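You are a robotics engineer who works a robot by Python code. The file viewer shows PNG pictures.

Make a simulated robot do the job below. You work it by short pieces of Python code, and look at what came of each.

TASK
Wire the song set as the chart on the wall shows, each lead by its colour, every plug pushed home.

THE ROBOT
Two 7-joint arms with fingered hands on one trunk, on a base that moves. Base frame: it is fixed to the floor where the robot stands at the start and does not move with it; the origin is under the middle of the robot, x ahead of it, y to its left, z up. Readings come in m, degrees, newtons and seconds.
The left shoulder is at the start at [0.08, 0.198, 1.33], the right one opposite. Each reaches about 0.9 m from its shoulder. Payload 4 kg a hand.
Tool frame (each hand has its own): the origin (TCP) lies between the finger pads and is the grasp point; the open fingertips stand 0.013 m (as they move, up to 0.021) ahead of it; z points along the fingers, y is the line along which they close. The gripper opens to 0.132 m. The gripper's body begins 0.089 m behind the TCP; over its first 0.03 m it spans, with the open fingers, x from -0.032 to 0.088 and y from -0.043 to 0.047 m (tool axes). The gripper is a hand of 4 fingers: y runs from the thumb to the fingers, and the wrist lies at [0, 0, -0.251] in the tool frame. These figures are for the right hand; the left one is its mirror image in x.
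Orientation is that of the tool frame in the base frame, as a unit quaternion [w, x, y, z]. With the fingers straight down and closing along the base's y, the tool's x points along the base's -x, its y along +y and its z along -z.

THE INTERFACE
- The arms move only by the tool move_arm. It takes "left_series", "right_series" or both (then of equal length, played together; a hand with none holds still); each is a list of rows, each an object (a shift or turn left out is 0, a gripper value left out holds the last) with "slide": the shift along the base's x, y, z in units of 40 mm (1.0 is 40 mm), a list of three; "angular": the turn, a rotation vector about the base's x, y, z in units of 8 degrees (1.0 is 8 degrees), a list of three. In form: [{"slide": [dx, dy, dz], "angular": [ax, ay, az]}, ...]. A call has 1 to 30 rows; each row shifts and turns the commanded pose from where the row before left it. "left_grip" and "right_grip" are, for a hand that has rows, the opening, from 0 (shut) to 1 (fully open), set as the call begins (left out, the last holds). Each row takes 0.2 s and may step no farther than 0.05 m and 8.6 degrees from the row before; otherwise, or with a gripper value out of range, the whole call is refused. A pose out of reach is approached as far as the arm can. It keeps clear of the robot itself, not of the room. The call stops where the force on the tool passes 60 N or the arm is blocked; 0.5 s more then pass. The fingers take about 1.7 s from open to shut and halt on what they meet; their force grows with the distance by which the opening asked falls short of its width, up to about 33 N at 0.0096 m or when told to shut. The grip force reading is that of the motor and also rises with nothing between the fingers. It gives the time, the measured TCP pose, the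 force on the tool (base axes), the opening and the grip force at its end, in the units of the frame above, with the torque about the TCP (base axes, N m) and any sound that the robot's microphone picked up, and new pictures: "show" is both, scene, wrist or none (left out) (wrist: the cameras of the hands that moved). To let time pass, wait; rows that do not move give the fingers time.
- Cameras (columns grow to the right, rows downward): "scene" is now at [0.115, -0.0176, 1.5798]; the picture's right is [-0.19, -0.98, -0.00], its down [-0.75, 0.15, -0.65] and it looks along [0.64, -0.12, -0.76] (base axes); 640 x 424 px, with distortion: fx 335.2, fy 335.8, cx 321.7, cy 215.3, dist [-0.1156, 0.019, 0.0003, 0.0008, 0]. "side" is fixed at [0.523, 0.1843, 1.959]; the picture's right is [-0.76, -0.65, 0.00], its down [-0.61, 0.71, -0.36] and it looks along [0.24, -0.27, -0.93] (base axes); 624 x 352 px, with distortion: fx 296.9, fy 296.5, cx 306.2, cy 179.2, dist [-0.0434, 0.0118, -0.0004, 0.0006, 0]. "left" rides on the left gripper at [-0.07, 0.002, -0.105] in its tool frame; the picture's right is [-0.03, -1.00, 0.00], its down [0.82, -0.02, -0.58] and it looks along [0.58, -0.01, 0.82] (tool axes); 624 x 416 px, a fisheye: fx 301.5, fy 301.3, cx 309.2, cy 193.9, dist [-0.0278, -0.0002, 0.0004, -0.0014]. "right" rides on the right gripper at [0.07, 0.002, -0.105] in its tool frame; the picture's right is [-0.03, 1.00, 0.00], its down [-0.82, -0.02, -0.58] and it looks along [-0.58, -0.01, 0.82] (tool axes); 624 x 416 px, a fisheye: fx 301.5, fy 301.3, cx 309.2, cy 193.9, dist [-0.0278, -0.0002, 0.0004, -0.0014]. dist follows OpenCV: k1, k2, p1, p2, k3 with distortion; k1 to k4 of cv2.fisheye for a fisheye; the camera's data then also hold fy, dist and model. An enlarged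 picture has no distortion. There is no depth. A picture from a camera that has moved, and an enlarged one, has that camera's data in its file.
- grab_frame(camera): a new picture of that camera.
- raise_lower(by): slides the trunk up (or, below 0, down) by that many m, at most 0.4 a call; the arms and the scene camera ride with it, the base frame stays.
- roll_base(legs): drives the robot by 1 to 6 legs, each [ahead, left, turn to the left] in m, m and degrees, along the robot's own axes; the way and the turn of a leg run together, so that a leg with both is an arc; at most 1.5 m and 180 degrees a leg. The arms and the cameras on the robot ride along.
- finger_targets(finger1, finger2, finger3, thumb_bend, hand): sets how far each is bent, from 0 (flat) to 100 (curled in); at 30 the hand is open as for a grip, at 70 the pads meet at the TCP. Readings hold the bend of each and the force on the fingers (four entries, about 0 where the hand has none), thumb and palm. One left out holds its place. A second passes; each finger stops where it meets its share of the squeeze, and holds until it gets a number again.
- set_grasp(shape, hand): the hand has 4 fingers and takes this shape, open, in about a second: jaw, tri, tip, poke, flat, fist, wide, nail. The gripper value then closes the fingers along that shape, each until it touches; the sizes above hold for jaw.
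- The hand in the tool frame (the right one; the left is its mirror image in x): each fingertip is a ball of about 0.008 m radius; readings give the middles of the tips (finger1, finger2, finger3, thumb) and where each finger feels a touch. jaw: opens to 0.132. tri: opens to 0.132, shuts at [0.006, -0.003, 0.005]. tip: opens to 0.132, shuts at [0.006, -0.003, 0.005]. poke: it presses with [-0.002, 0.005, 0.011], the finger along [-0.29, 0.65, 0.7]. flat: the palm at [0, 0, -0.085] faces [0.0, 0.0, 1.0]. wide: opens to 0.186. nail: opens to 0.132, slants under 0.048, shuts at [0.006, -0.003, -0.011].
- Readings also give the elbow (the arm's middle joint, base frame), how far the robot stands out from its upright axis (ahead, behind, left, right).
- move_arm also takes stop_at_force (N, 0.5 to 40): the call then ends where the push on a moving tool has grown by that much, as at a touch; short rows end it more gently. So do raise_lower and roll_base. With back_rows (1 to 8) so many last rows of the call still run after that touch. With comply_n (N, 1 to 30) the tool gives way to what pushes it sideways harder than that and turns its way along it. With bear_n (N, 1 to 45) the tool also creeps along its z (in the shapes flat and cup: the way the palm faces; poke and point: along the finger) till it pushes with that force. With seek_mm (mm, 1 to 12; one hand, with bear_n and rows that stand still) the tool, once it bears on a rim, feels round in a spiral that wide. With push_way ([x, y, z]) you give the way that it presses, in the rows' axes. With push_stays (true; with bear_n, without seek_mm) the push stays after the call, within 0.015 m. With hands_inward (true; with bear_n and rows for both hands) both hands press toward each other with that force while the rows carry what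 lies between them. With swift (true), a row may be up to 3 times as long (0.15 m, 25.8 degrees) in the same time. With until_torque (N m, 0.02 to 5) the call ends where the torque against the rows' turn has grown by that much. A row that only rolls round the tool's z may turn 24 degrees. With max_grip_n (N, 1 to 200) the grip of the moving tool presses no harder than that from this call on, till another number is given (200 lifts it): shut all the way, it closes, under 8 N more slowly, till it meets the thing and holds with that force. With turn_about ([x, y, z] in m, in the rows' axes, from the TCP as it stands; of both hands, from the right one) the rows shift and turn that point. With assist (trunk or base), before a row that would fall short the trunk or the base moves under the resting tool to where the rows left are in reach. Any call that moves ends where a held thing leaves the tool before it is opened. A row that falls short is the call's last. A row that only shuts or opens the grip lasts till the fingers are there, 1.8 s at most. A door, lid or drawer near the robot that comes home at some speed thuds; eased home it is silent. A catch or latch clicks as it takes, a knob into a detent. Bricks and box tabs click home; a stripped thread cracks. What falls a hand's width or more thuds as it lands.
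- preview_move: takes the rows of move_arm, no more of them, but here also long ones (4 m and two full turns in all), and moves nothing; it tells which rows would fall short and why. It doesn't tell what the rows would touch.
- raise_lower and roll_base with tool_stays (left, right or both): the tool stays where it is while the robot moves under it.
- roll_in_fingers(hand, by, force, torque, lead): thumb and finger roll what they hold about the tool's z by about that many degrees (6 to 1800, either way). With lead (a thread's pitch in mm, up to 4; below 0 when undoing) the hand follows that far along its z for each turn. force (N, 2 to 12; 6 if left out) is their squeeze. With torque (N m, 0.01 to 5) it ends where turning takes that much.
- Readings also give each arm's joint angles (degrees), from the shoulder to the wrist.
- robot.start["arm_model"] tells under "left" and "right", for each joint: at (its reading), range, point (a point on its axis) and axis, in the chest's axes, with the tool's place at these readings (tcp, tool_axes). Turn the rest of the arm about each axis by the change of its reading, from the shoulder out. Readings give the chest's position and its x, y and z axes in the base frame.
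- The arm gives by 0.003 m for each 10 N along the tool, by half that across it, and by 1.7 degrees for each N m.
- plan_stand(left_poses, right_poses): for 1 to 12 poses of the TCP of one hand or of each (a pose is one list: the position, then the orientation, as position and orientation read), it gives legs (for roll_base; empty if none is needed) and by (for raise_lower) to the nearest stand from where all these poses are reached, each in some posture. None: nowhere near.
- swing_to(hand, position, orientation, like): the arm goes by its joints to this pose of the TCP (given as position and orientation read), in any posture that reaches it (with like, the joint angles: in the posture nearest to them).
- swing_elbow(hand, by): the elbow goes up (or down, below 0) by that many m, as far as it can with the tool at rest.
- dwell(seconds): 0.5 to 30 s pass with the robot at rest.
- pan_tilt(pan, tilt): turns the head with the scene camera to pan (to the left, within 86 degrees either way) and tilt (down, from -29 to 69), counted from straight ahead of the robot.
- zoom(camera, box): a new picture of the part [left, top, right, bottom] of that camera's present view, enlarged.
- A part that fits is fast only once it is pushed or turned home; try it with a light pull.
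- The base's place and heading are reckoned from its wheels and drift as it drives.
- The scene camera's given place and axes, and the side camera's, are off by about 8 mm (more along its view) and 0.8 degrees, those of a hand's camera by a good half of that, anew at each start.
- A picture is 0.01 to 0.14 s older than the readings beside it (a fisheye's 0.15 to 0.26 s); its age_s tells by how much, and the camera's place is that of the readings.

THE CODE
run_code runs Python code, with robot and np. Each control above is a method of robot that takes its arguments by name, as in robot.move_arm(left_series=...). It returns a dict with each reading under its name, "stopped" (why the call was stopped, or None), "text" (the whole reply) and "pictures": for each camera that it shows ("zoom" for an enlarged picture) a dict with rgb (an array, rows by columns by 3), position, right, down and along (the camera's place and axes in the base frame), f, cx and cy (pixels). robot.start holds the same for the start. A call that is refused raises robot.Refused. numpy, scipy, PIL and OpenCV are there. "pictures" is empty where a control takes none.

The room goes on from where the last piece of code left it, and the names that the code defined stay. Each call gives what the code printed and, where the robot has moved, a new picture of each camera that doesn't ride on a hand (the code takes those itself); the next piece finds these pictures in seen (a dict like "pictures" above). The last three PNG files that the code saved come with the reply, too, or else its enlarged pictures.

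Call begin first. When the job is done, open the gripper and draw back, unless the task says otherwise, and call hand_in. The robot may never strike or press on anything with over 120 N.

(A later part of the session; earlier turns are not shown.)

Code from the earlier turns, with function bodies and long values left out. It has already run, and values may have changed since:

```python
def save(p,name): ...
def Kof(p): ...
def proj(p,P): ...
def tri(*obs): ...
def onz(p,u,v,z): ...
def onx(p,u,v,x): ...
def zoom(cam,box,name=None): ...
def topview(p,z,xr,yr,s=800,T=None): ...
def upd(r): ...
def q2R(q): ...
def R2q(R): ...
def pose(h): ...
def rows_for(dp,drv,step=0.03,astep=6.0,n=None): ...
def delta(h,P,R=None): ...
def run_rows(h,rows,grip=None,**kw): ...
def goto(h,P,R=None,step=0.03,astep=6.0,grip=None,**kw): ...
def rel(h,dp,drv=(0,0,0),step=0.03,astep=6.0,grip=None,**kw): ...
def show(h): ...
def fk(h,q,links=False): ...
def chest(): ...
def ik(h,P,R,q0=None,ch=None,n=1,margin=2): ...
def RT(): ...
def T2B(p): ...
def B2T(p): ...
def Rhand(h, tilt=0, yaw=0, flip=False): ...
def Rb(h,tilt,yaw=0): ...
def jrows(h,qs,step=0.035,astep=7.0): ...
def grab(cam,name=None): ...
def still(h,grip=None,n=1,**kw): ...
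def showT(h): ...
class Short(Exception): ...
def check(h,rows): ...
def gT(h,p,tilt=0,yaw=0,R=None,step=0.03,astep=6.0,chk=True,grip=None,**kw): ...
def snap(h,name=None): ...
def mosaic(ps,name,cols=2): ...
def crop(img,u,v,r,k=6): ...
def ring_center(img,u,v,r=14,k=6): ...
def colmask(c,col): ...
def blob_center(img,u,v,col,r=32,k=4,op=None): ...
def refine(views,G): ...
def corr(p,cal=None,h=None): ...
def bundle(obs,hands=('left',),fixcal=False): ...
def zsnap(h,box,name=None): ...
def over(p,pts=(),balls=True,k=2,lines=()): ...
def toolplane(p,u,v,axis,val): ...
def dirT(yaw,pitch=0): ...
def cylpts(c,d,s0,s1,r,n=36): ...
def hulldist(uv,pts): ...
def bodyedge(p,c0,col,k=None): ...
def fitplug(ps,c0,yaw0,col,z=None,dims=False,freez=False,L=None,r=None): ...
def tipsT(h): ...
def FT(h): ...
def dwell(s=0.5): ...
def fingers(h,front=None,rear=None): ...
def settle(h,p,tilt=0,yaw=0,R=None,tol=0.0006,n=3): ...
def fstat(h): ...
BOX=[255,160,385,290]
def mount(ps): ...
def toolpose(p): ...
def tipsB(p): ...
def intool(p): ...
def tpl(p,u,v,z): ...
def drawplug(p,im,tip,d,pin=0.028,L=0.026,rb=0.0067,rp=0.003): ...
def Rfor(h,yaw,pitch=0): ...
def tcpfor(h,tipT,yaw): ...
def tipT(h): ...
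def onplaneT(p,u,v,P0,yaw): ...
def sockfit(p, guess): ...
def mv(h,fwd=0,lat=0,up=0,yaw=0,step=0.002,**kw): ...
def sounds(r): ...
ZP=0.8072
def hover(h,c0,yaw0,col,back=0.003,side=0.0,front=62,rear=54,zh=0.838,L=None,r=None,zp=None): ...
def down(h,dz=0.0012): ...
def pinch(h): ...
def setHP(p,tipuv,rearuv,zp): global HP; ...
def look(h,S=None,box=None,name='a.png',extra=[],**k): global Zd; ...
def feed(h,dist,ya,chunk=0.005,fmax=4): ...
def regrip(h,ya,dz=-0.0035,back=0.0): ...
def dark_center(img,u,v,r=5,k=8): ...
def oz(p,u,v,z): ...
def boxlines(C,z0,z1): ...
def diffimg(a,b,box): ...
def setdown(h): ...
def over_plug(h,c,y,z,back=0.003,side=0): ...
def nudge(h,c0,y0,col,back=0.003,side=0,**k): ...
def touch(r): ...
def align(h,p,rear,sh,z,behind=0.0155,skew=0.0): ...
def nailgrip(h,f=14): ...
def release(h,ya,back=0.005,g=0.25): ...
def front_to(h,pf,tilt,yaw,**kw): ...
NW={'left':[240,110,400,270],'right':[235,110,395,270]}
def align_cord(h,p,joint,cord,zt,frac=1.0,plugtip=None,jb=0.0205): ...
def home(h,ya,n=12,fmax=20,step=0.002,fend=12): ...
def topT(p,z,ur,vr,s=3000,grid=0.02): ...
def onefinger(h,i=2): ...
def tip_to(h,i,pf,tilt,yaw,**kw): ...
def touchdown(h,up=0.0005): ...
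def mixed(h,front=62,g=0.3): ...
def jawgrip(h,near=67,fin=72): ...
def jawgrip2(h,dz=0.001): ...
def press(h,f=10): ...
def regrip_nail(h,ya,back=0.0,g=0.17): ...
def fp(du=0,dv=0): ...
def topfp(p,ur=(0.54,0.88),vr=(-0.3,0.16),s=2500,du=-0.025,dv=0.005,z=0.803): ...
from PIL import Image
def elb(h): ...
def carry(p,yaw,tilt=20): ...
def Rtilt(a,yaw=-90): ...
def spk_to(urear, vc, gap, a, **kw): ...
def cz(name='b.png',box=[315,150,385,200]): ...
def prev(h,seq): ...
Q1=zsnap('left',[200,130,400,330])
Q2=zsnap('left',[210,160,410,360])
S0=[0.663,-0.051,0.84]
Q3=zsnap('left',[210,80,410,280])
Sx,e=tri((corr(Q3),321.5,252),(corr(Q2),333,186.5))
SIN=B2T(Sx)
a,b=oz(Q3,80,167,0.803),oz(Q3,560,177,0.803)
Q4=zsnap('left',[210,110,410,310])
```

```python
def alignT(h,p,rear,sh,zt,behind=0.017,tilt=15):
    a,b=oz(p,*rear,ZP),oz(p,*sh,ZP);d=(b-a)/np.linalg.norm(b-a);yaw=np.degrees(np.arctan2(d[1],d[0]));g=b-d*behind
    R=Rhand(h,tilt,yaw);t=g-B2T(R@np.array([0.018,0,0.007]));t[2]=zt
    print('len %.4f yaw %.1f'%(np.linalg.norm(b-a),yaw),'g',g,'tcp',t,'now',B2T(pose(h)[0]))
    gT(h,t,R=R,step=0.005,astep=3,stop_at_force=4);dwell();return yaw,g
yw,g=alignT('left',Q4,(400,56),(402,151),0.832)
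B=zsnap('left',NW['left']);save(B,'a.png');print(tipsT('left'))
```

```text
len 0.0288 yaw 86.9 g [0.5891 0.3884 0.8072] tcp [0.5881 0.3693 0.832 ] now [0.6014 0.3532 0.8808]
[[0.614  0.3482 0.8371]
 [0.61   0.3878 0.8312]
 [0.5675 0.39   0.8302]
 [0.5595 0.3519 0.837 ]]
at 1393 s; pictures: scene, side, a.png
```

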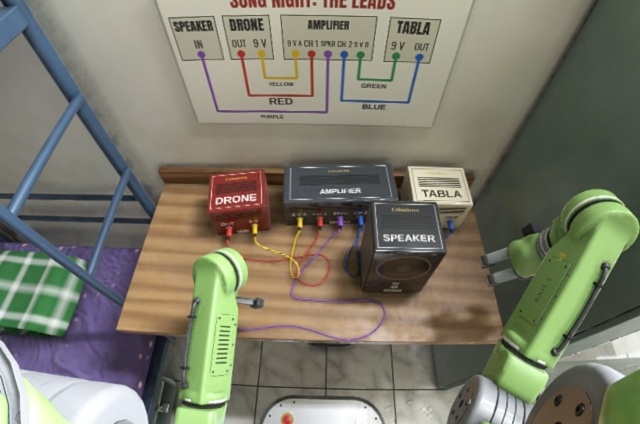

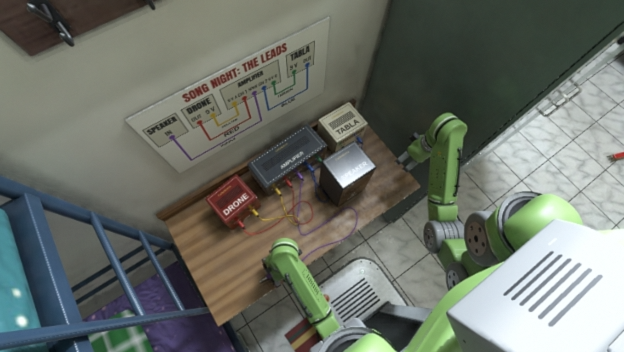

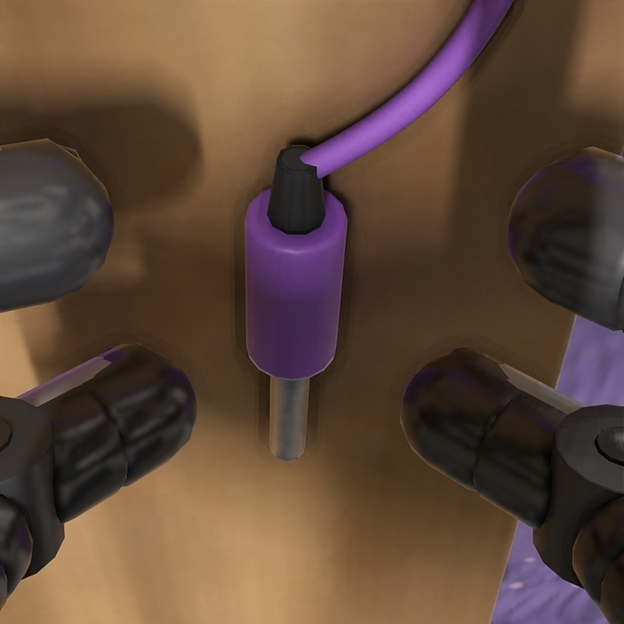

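```python
yw,g=alignT('left',B,(296.5,220),(291,348),0.825,behind=0.018)
fingers('left',front=63)
z0=pose('left')[0][2];zt=tipsT('left')[1:3,2].mean();print('tips',zt)
r=rel('left',[0,0,0.8099-zt],step=0.002,stop_at_force=4.5);dwell();print(r['stopped'],pose('left')[0][2],tipsT('left')[:,2],FT('left'))
for b in(65,70): fingers('left',front=b)
r=dwell();touch(r);fstat('left');print('z',pose('left')[0][2],tipsT('left')[:,2])
A=zsnap('left',BOX);rel('left',[0,0,0.015],step=0.004);r=dwell();touch(r);fstat('left');Zb=zsnap('left',BOX)
mosaic([A,Zb],'a.png',2)
```

```text
len 0.0274 yaw 87.2 g [0.5878 0.388  0.8072] tcp [0.5869 0.3688 0.825 ] now [0.5877 0.3702 0.8311]
tips 0.8248669175584205
None 0.8108 [0.8171 0.811  0.8113 0.8161] [-0.2  0.7  4.2]
['left_touch: [-, [0.016, 0.0102, 0.0116], [0.0178, -0.0058, 0.007], -]']
bend [62.0, 66.0, 68.0, 44.0] ff [0.1, 16.0, 8.5, 0.1, 0.1, 0.0] gf 12.3 tips [[-0.0182, 0.0275, -0.0113], [0.0181, 0.0131, 0.0069], [0.0177, -0.0097, 0.0064], [-0.0179, -0.0271, -0.0105]] F [-0.7  0.   7.2]
z 0.8122 [0.8185 0.8105 0.8107 0.8173]
['left_touch: [-, [0.0185, 0.0081, 0.0091], [0.0183, -0.005, 0.0081], -]']
bend [62.0, 65.0, 69.0, 44.0] ff [0.1, 4.8, 5.1, 0.1, 0.0, 0.1] gf 5.0 tips [[-0.0182, 0.0275, -0.0113], [0.0184, 0.0146, 0.0082], [0.0182, -0.0099, 0.0059], [-0.0179, -0.0271, -0.0105]] F [ 0.1 -0.5  0. ]
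at 1403 s; pictures: scene, side, a.png
```

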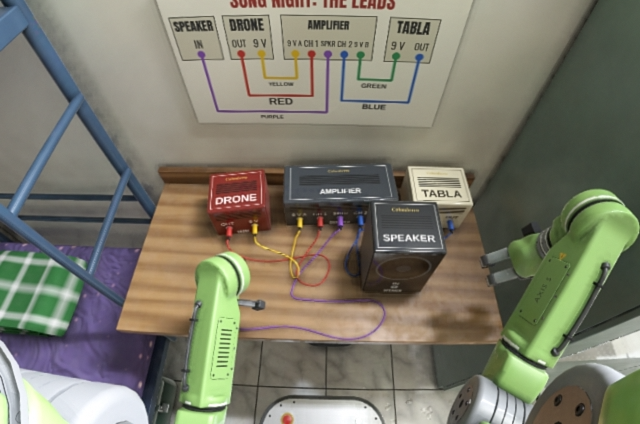

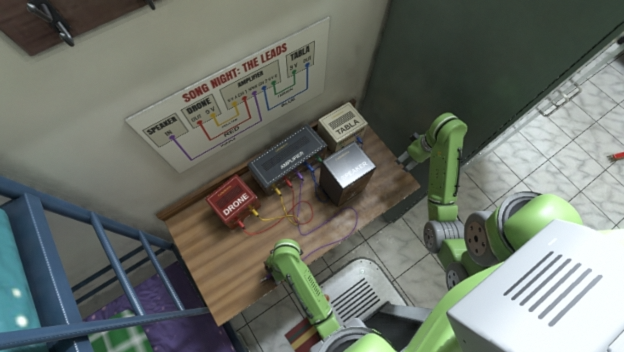

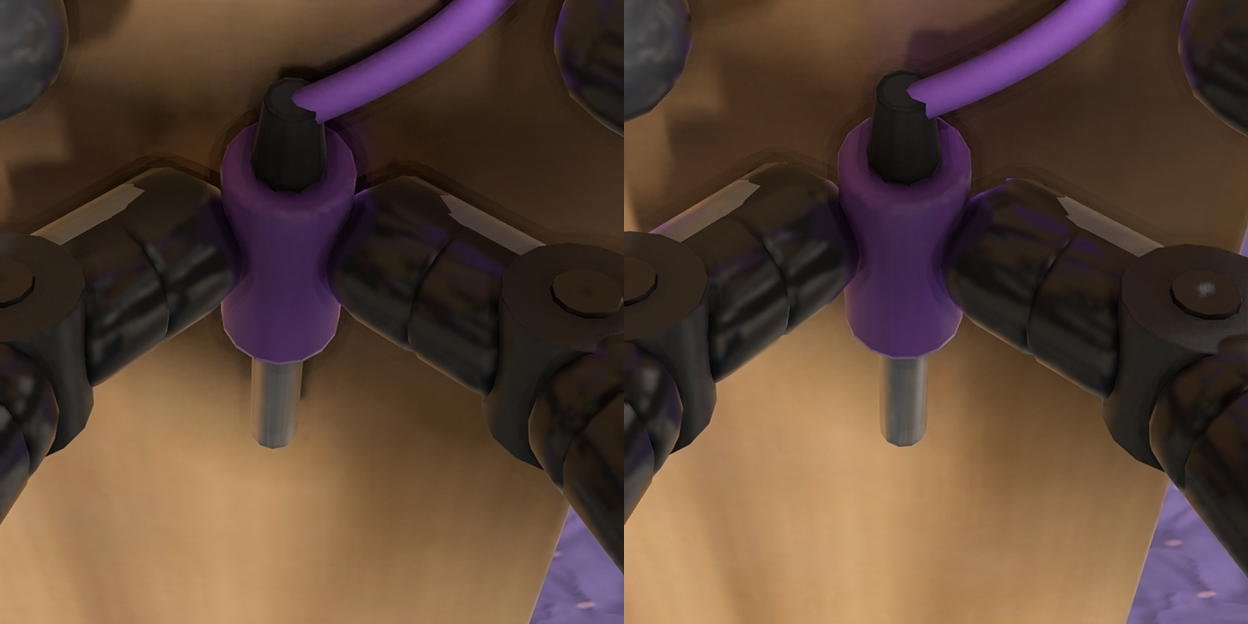

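```python
fingers('left',front=71);r=dwell();touch(r);fstat('left');Zb=zsnap('left',BOX)
mosaic([A,Zb],'a.png',2)
```

```text
['left_touch: [-, [0.0175, 0.0122, 0.0076], [0.018, -0.0003, 0.0062], -]']
bend [62.0, 63.0, 72.0, 41.0] ff [0.0, 7.6, 7.1, 0.1, 0.1, 0.0] gf 7.3 tips [[-0.0182, 0.0275, -0.0113], [0.0175, 0.0172, 0.0086], [0.0177, -0.0049, 0.0034], [-0.0179, -0.0271, -0.0105]] F [0.4 0.  0.9]
at 1404 s; pictures: scene, side, a.png
```

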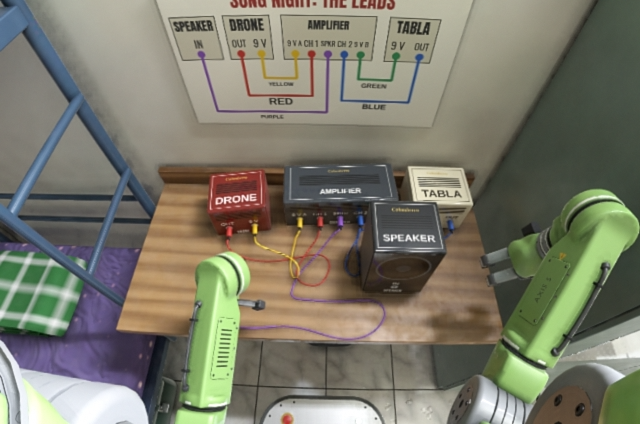

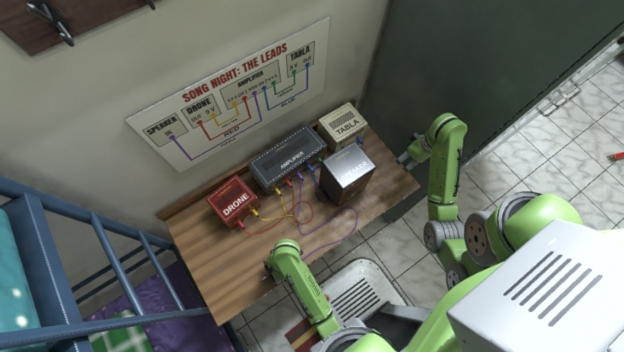

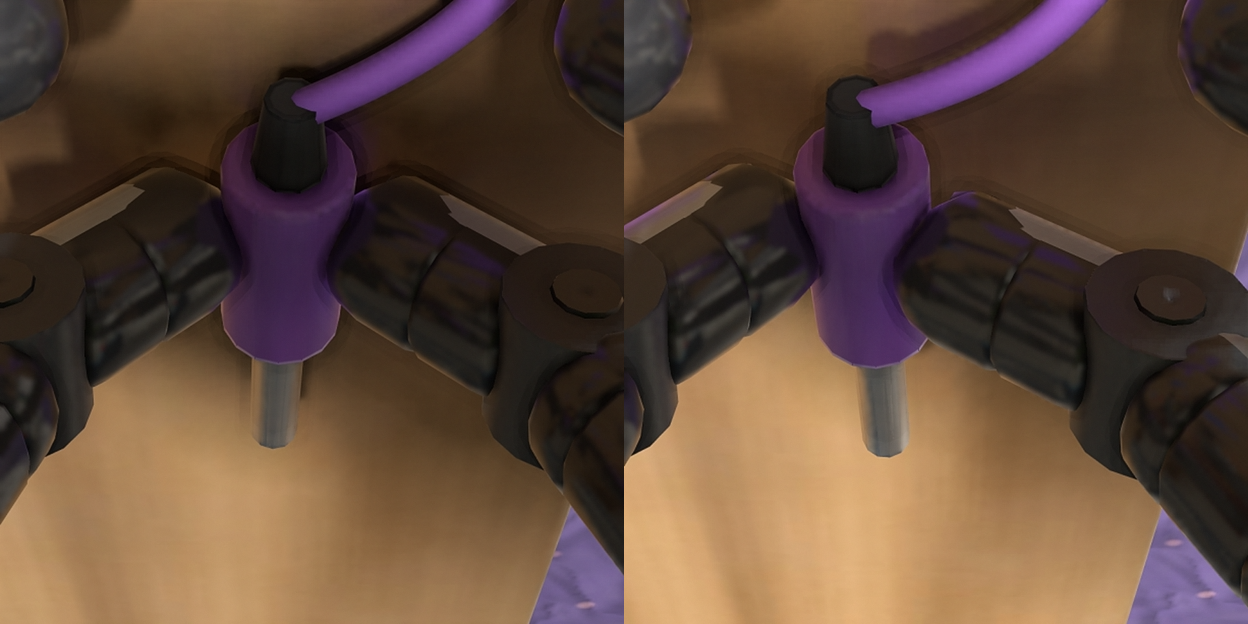

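```python
r=rel('left',[0,0,-0.016],step=0.0015,stop_at_force=2.5);dwell();print(r['stopped'],pose('left')[0][2],FT('left'))
upd(robot.finger_targets(hand='left',finger2=61,finger3=67));fingers('left',front=60)
rel('left',[0,0,0.018],step=0.004);mixed('left',62)
B=zsnap('left',NW['left']);save(B,'a.png');print(tipsT('left'))
```

```text
STOPPED: stopped in row 10 (left hand): the force on the tool changed by as much as was asked; the commanded pose now lies on the row's line, as far along as the tool got
stopped in row 10 (left hand): the force on the tool changed by as much as was asked; the commanded pose now lies on the row's line, as far along as the tool got 0.8117 [-0.2 -0.8  1.2]
[[-0.0177, 0.0279, -0.0111], [0.0179, 0.0211, 0.0043], [0.0173, -0.0209, 0.0049], [-0.0179, -0.0281, -0.011]]
[[0.6132 0.3473 0.8368]
 [0.6084 0.386  0.8311]
 [0.5664 0.3876 0.8301]
 [0.5573 0.3499 0.8364]]
at 1417 s; pictures: scene, side, a.png
```

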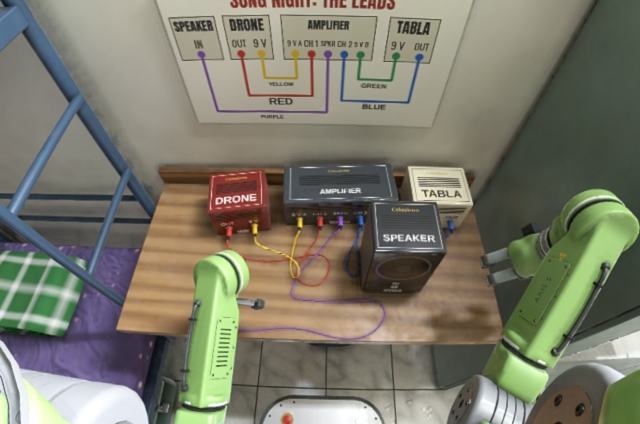

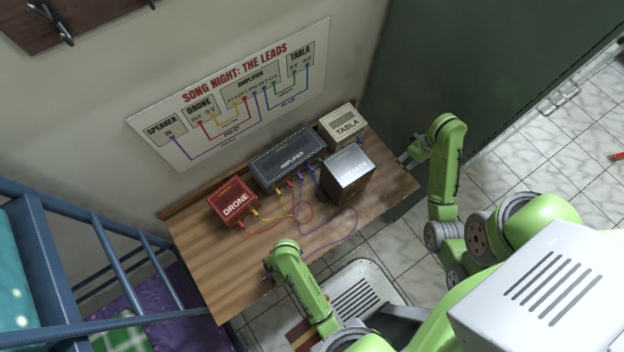

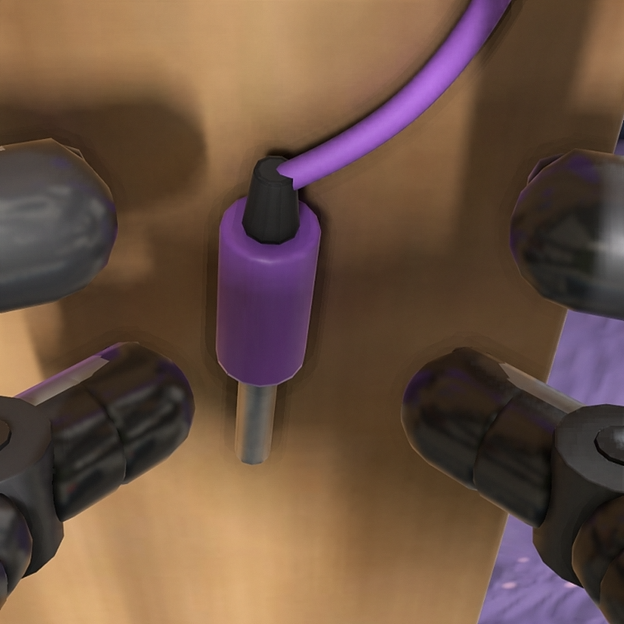

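```python
yw,g=alignT('left',B,(269.5,229),(260,354),0.825,behind=0.0175)
fingers('left',front=63)
B2=zsnap('left',NW['left'])
r=rel('left',[0,0,0.8124-pose('left')[0][2]],step=0.002,stop_at_force=4.5);dwell();print(r['stopped'],pose('left')[0][2],tipsT('left')[:,2],FT('left'))
for b in(65,70): fingers('left',front=b)
r=dwell();touch(r);fstat('left');print('z',pose('left')[0][2],tipsT('left')[:,2])
A=zsnap('left',BOX);rel('left',[0,0,0.015],step=0.004);r=dwell();touch(r);fstat('left');Zb=zsnap('left',BOX)
mosaic([B2,A,Zb],'a.png',3)
```

```text
len 0.0273 yaw 85.3 g [0.5907 0.3877 0.8072] tcp [0.5891 0.3686 0.825 ] now [0.5864 0.3686 0.8305]
None 0.8137 [0.8199 0.8139 0.8133 0.8192] [-0.7  1.   0.1]
['left_touch: [-, [0.0181, 0.0065, 0.0086], [0.0183, -0.0053, 0.0089], -]']
bend [62.0, 68.0, 68.0, 44.0] ff [0.0, 9.2, 9.4, 0.0, 0.0, 0.1] gf 9.6 tips [[-0.0177, 0.0279, -0.0111], [0.0176, 0.01, 0.007], [0.0181, -0.0097, 0.0073], [-0.018, -0.0272, -0.0107]] F [0.2 1.2 2.8]
z 0.8155 [0.8216 0.8134 0.8132 0.821 ]
STOPPED: stopped in row 4 (left hand): the held thing left the tool; the commanded pose is now the measured one
[]
bend [62.0, 70.0, 70.0, 40.0] ff [0.1, 0.0, 0.1, 0.1, 0.1, 0.0] gf 0.2 tips [[-0.0177, 0.0279, -0.0111], [0.0181, 0.0083, 0.0053], [0.0181, -0.0078, 0.0045], [-0.018, -0.0272, -0.0107]] F [ 0.3  0.2 -0.5]
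at 1426 s; pictures: scene, side, a.png
```

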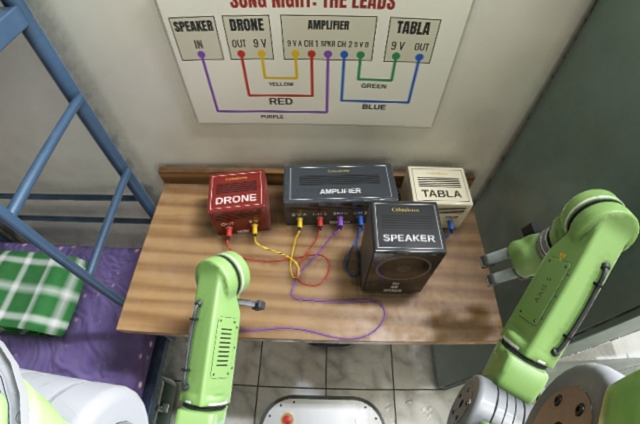

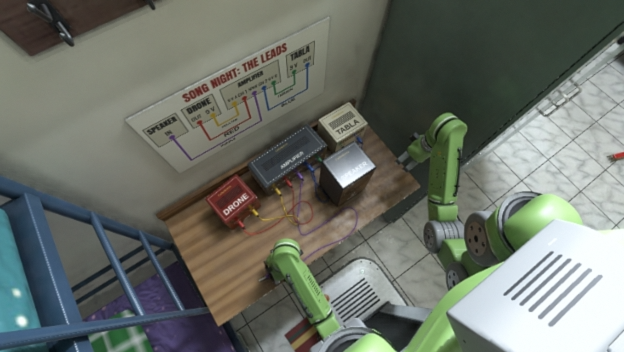

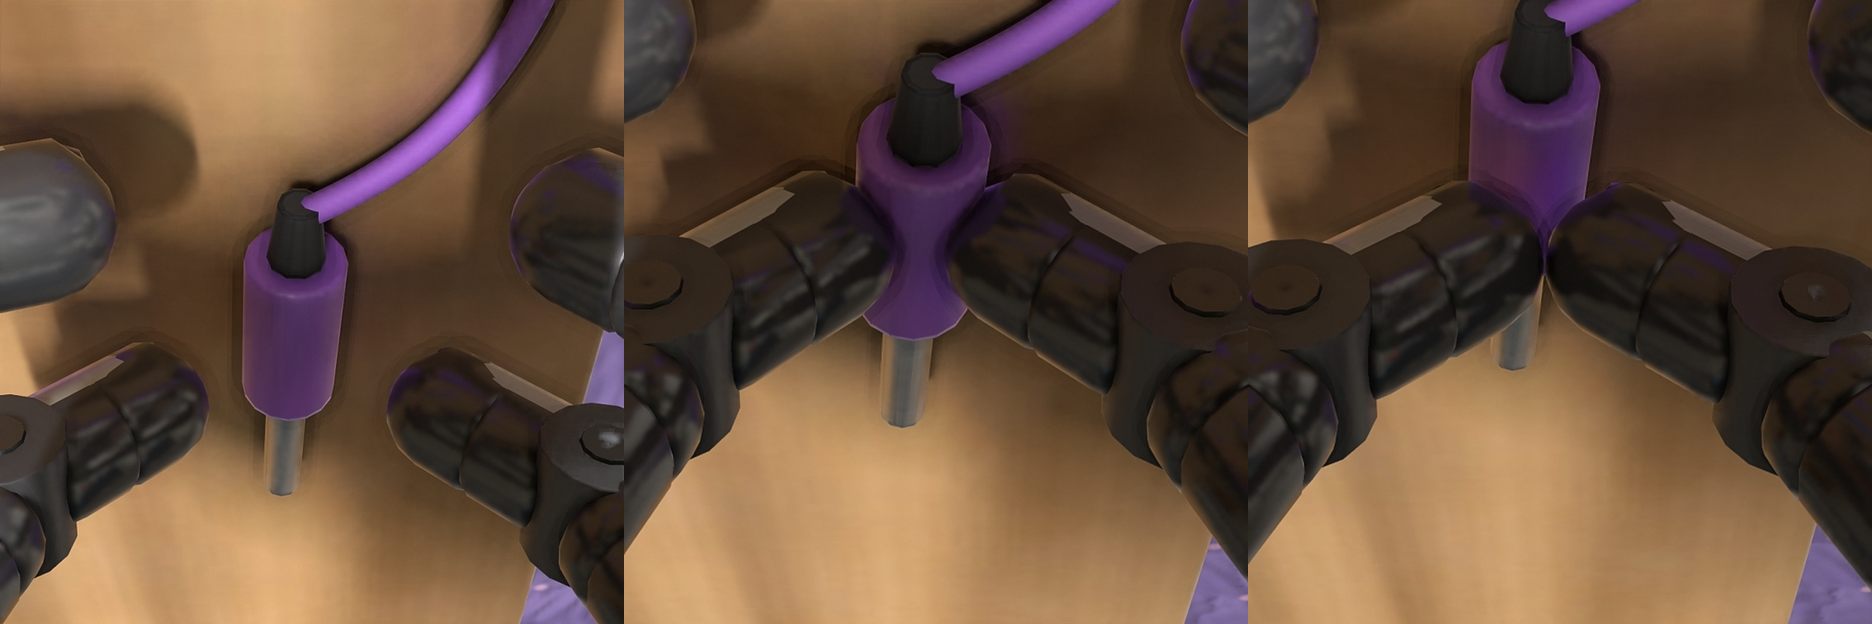

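```python
fingers('left',front=58);fingers('left',front=62);dwell();fstat('left')
B=zsnap('left',NW['left']);save(B,'a.png');print(tipsT('left'))
```

```text
bend [62.0, 62.0, 62.0, 40.0] ff [0.1, 0.0, 0.1, 0.0, 0.0, 0.0] gf 0.1 tips [[-0.0177, 0.0279, -0.0111], [0.0179, 0.0212, 0.0053], [0.0178, -0.0218, 0.005], [-0.0179, -0.0266, -0.0117]] F [ 0.2 -0.   0.6]
[[0.6153 0.3462 0.8306]
 [0.6118 0.3852 0.824 ]
 [0.5689 0.3885 0.8242]
 [0.561  0.3502 0.831 ]]
at 1428 s; pictures: scene, side, a.png
```

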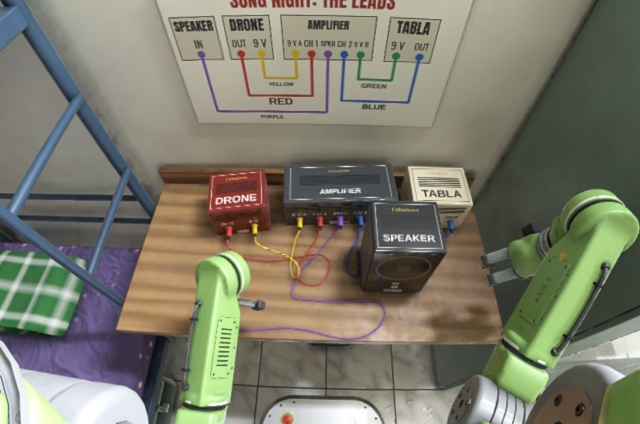

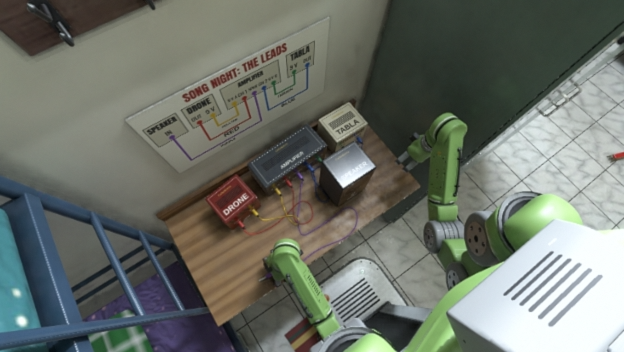

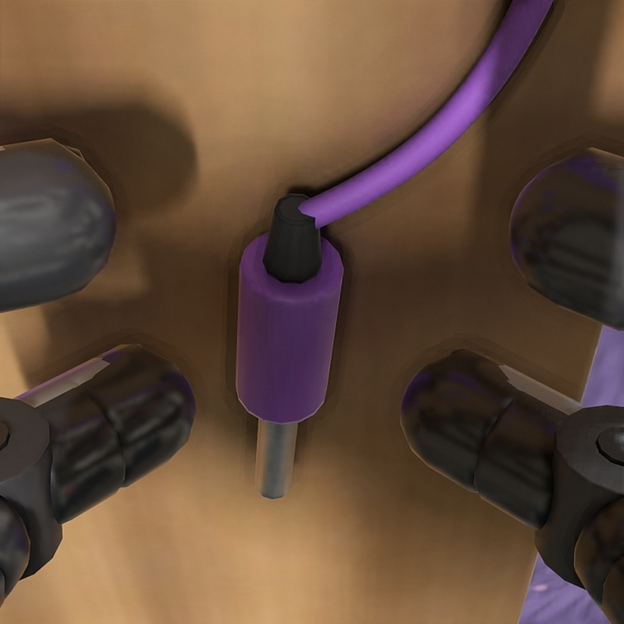

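```python
yw,g=alignT('left',B,(291,268),(281,391),0.822,behind=0.0175)
fingers('left',front=63)
rel('left',[0,0,0.8140-pose('left')[0][2]],step=0.002,stop_at_force=4.5);dwell()
for i in range(8):
    print(round(pose('left')[0][2],4),tipsT('left')[1:3,2],FT('left'))
    if FT('left')[2]>1.8 or tipsT('left')[1:3,2].mean()<0.8112: break
    rel('left',[0,0,-0.0008],step=0.001);dwell()
B2=zsnap('left',BOX)
for b in(65,70): fingers('left',front=b)
r=dwell();touch(r);fstat('left');print('z',pose('left')[0][2],tipsT('left')[:,2])
A=zsnap('left',BOX);mosaic([B2,A],'a.png',2)
```

```text
len 0.0274 yaw 84.4 g [0.5919 0.3868 0.8072] tcp [0.5901 0.3677 0.822 ] now [0.5891 0.3683 0.8244]
0.8146 [0.8147 0.8143] [ 0.1 -0.8 -0.6]
0.8139 [0.814  0.8136] [ 0.5 -0.2  0. ]
0.8138 [0.8139 0.8135] [ 0.4 -0.2 -0.5]
0.8134 [0.8135 0.8131] [-0.1 -0.1  0.4]
0.8122 [0.8123 0.8119] [ 0.4 -0.4  0. ]
0.8106 [0.8107 0.8103] [-0.4 -0.2 -0.7]
['left_touch: [-, [0.0182, 0.0069, 0.01], [0.0181, -0.006, 0.0084], -]']
bend [62.0, 67.0, 67.0, 44.0] ff [0.0, 10.7, 10.8, 0.1, 0.1, 0.0] gf 10.4 tips [[-0.0177, 0.0279, -0.0111], [0.0177, 0.0121, 0.0068], [0.0181, -0.0106, 0.0063], [-0.0177, -0.0277, -0.0113]] F [ 0.6 -1.5  4.3]
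z 0.8118 [0.8178 0.81   0.8105 0.8179]
at 1439 s; pictures: scene, side, a.png
```

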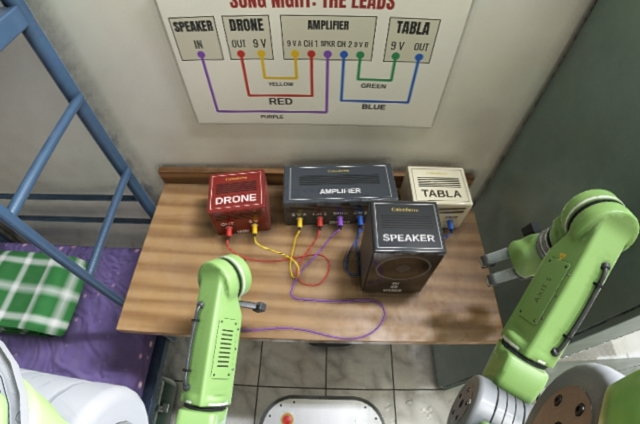

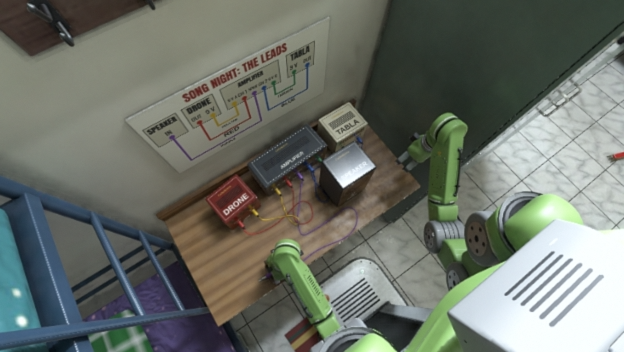

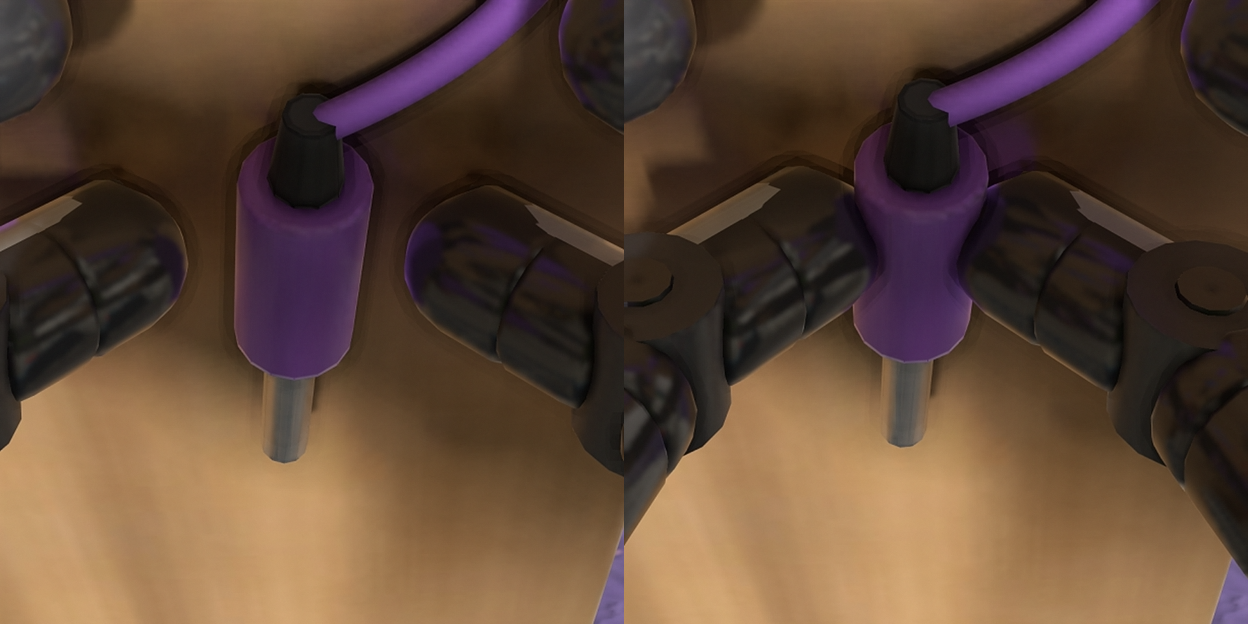

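```python
PA,RA=A['pose']
tipW=T2B(oz(A,281.5,432,ZP));rearW=T2B(oz(A,297,166,ZP))
tip=RA.T@(tipW-PA);d=RA.T@(tipW-rearW);L=np.linalg.norm(d);HP={'tip':tip,'d':d/L};print(HP,L)
r=rel('left',[0,0,0.015],step=0.004);print(r['stopped']);r=dwell();touch(r);fstat('left');Zb=zsnap('left',BOX)
mosaic([drawplug(A,over(A,k=1,balls=False),HP['tip'],HP['d']),drawplug(Zb,over(Zb,k=1,balls=False),HP['tip'],HP['d'])],'a.png',2)
```

```text
{'tip': array([ 0.0621, -0.0004,  0.022 ]), 'd': array([ 0.9638, -0.0049,  0.2667])} 0.0560215771848579
None
['left_touch: [-, [0.0181, 0.0072, 0.0086], [0.0184, -0.0061, 0.0085], -]']
bend [62.0, 67.0, 67.0, 44.0] ff [0.0, 8.7, 9.1, 0.1, 0.0, 0.1] gf 9.1 tips [[-0.0177, 0.0279, -0.0111], [0.018, 0.0121, 0.0081], [0.0181, -0.0106, 0.0063], [-0.0177, -0.0277, -0.0113]] F [0.3 0.1 0. ]
at 1441 s; pictures: scene, side, a.png
```

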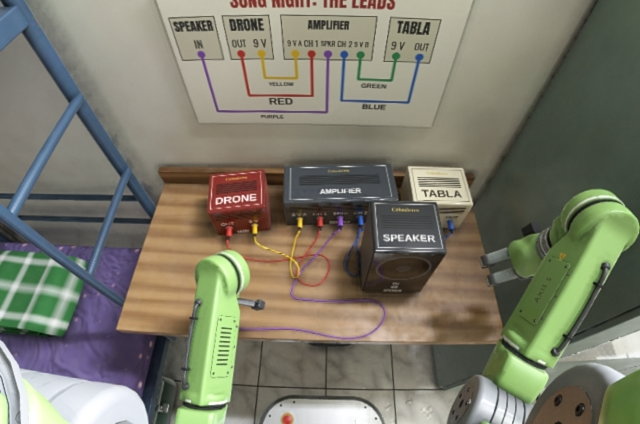

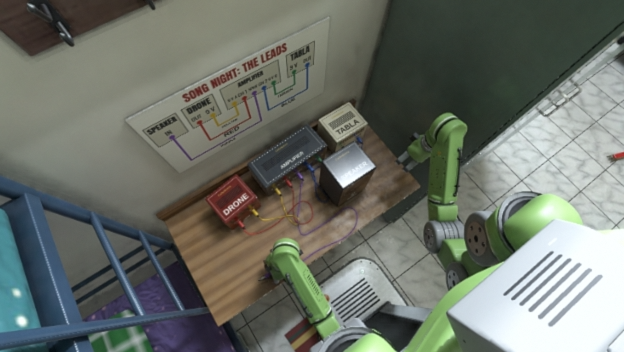

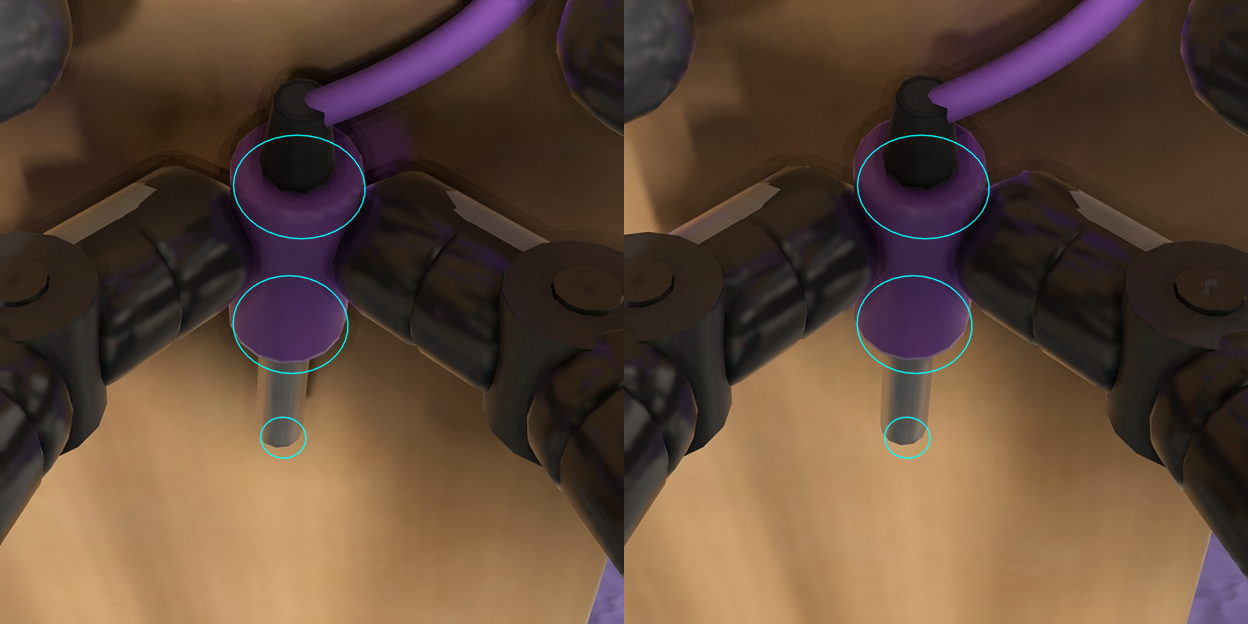

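```python
gT('left',[0.605,0.35,0.88],15,78,step=0.008,astep=3)
gT('left',[0.615,0.22,0.90],15,40,step=0.01,astep=3)
r=dwell();touch(r);fstat('left')
gT('left',[0.595,0.10,0.90],15,12,step=0.01,astep=3)
r=dwell();touch(r);fstat('left')
P1=snap('left');Image.fromarray(over(P1,k=2,balls=False)).save('c.png')
```

```text
['left_touch: [-, [0.0174, 0.0066, 0.0088], [0.0179, -0.0058, 0.009], -]']
bend [62.0, 67.0, 67.0, 44.0] ff [0.1, 8.7, 9.0, 0.0, 0.1, 0.0] gf 9.1 tips [[-0.0177, 0.0279, -0.0111], [0.018, 0.0121, 0.0081], [0.0181, -0.0106, 0.0063], [-0.0177, -0.0277, -0.0113]] F [ 0.4  0.1 -1.2]
['left_touch: [-, [0.0182, 0.0071, 0.0088], [0.0174, -0.0061, 0.0086], -]']
bend [62.0, 67.0, 67.0, 44.0] ff [0.0, 8.8, 9.0, 0.1, 0.0, 0.0] gf 9.2 tips [[-0.0177, 0.0279, -0.0111], [0.018, 0.0121, 0.0081], [0.0181, -0.0106, 0.0063], [-0.0177, -0.0277, -0.0113]] F [ 0.3  0.2 -0.1]
at 1450 s; pictures: scene, side, c.png
```

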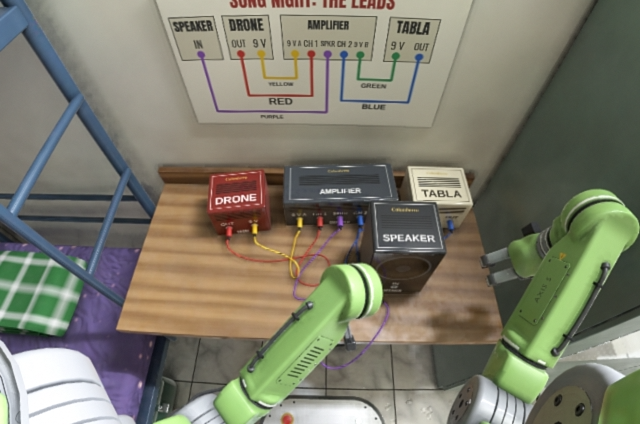

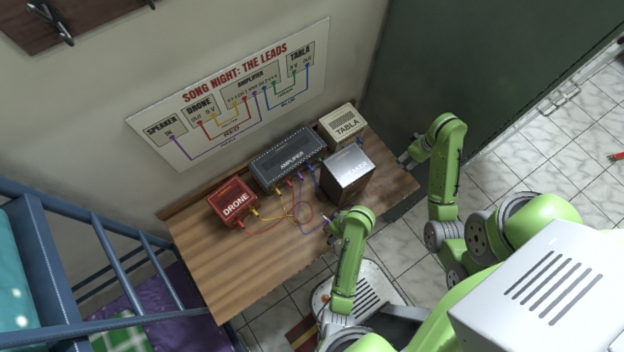

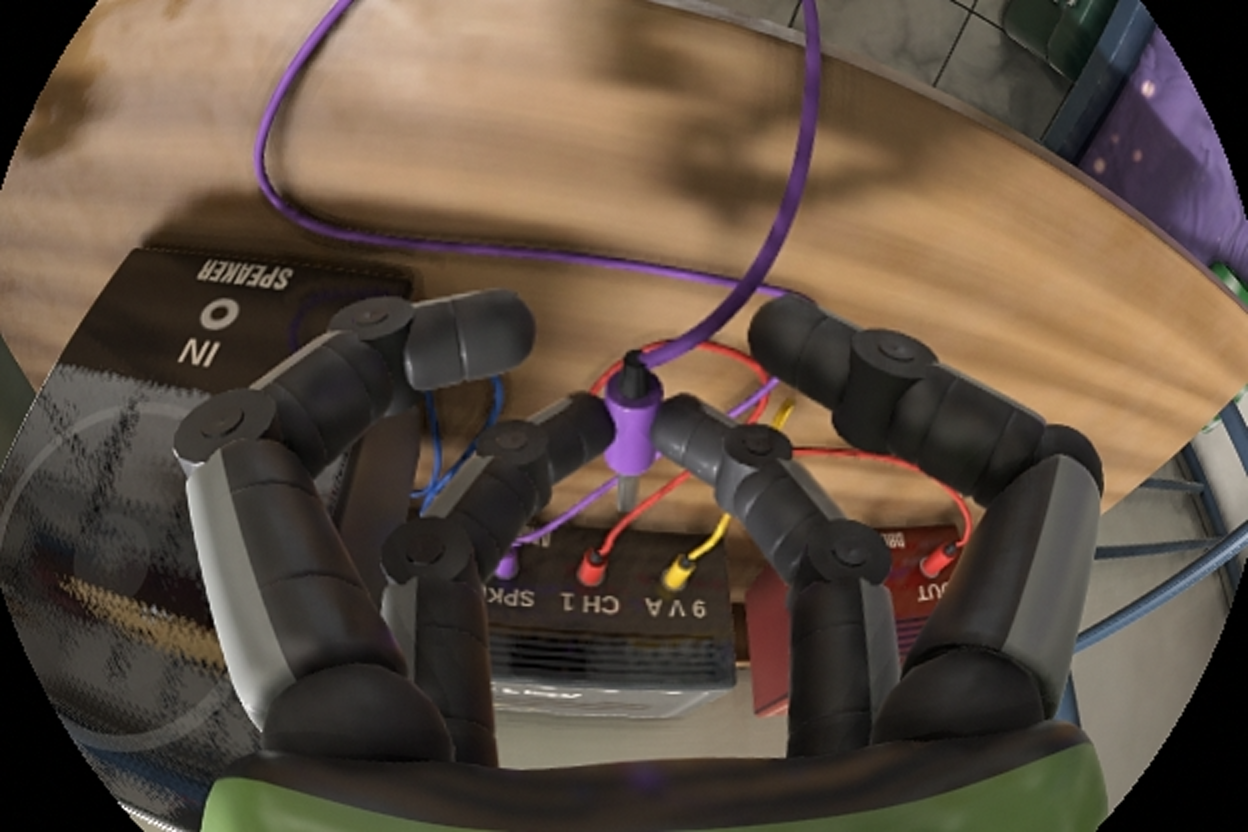

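```python
ya=0.2
S=np.array([0.665,-0.048,0.8385])
t,R=tcpfor('left',S-dirT(ya)*0.035+[0,0.05,0.035],ya);gT('left',t,R=R,step=0.01,astep=3)
t,R=tcpfor('left',S-dirT(ya)*0.03,ya);gT('left',t,R=R,step=0.006,astep=2,stop_at_force=4);dwell();print(tipT('left'),FT('left'));showT('left')
Z1=zsnap('left',BOX)
t,R=tcpfor('left',S-dirT(ya)*0.009,ya)
gT('left',t,R=R,step=0.003,astep=2,stop_at_force=3);dwell();print(tipT('left'),FT('left'))
ZBT=[272,205,358,291]
look('left',S,box=ZBT,extra=[Z1])
```

```text
[ 0.6352 -0.0468  0.8366] [-0.4  0.6  0. ]
left pT [ 0.5694 -0.0469  0.8408] zT [ 0.272  -0.0026 -0.9623] xT [ 0.9623 -0.0031  0.272 ] FT [-0.4  0.6  0. ] w 0.0403 q [-63.1, 4.3, 13.8, 86.4, 125.4, 119.3, 110.1] chest 1.359
[ 0.6538 -0.0482  0.8395] [-0.4  0.8  0.5]
at 1459 s; pictures: scene, side, a.png
```

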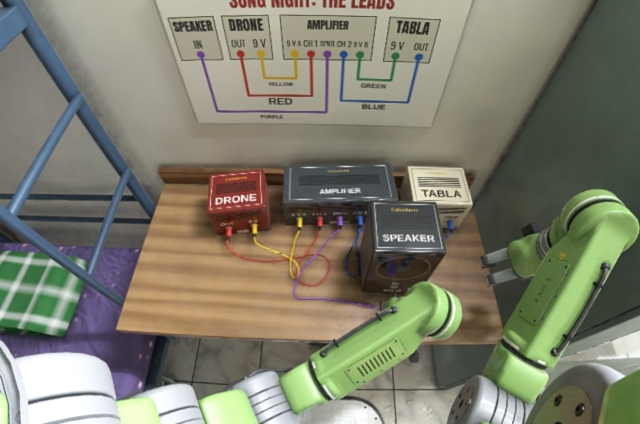

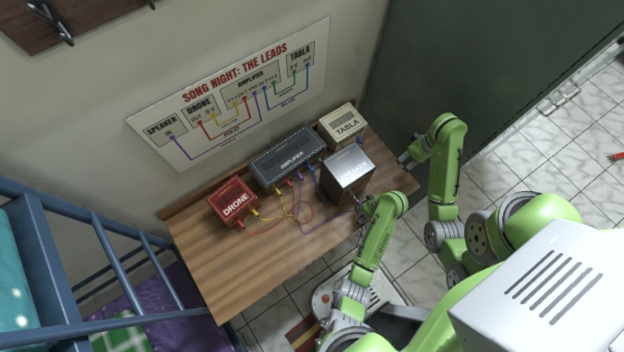

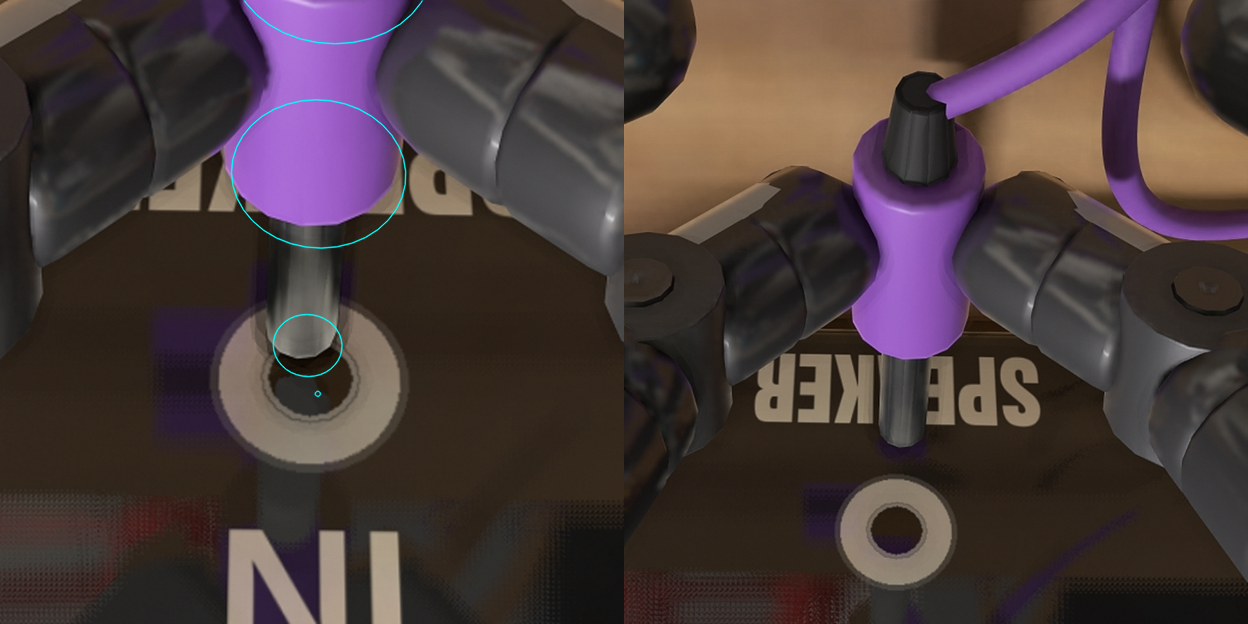

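```python
mv('left',0.002,0.0010,0.0013,ya,step=0.001);dwell();print(tipT('left'),FT('left'))
Z=zsnap('left',[285,228,345,288]);save(Z,'b.png')
look('left',S,box=ZBT)
```

```text
[ 0.6571 -0.0469  0.8409] [ 0.2  0.3 -0.7]
at 1461 s; pictures: scene, side, b.png, a.png
```

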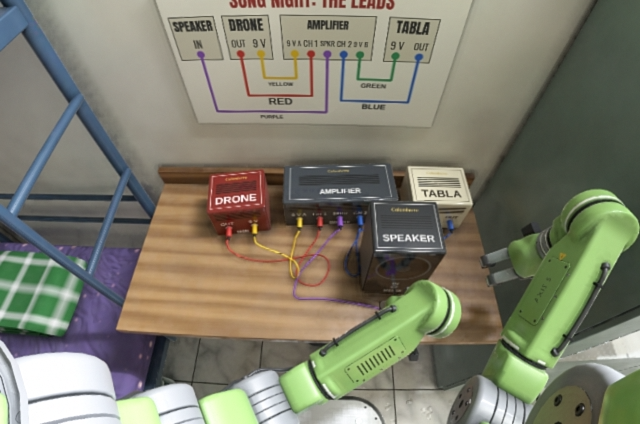

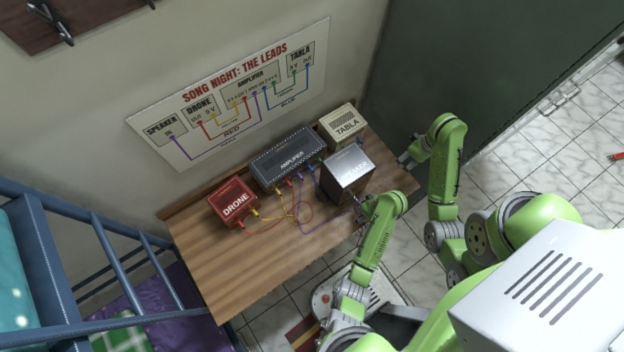

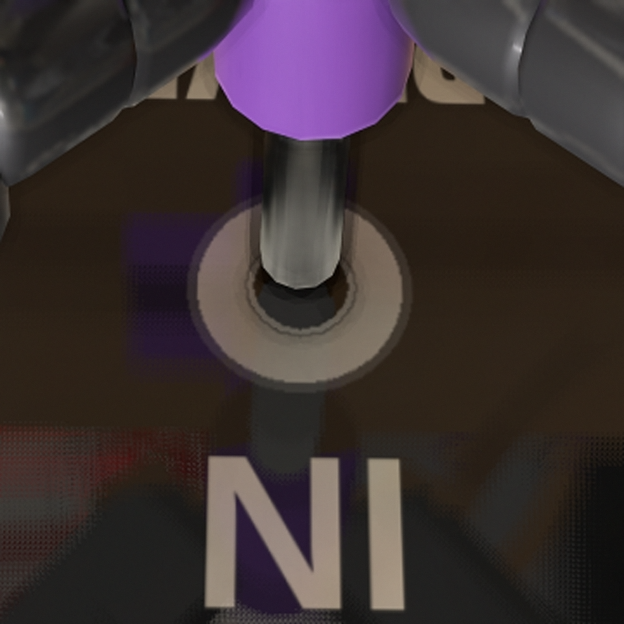

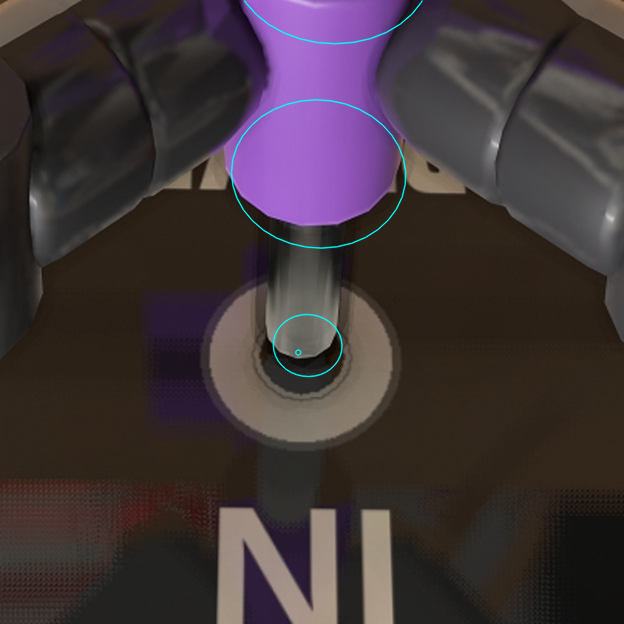

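```python
feed('left',0.027,ya,chunk=0.004,fmax=4.5)
look('left',S,box=BOX);showT('left')
```

```text
[ 0.6621 -0.0464  0.8407] [ 0.4 -0.4  0.5] [8.6, 8.9]
[ 0.6648 -0.0465  0.8395] [-0.2 -0.8 -0.6] [8.8, 8.9]
[ 0.6672 -0.0468  0.8392] [ 0.7  0.6 -0.3] [8.7, 9.1]
[ 0.6714 -0.0461  0.8403] [-4.3  0.4  1.6] [9.4, 9.0]
[ 0.6739 -0.046   0.8412] [-5.1 -1.3  1.9] [9.8, 9.1]
left pT [ 0.6082 -0.0459  0.8462] zT [ 0.2608 -0.0064 -0.9654] xT [ 0.9654 -0.0046  0.2608] FT [-5.1 -1.3  1.9] w 0.0403 q [-58.0, 8.1, 13.3, 82.6, 127.8, 117.4, 106.3] chest 1.359
at 1469 s; pictures: scene, side, a.png
```

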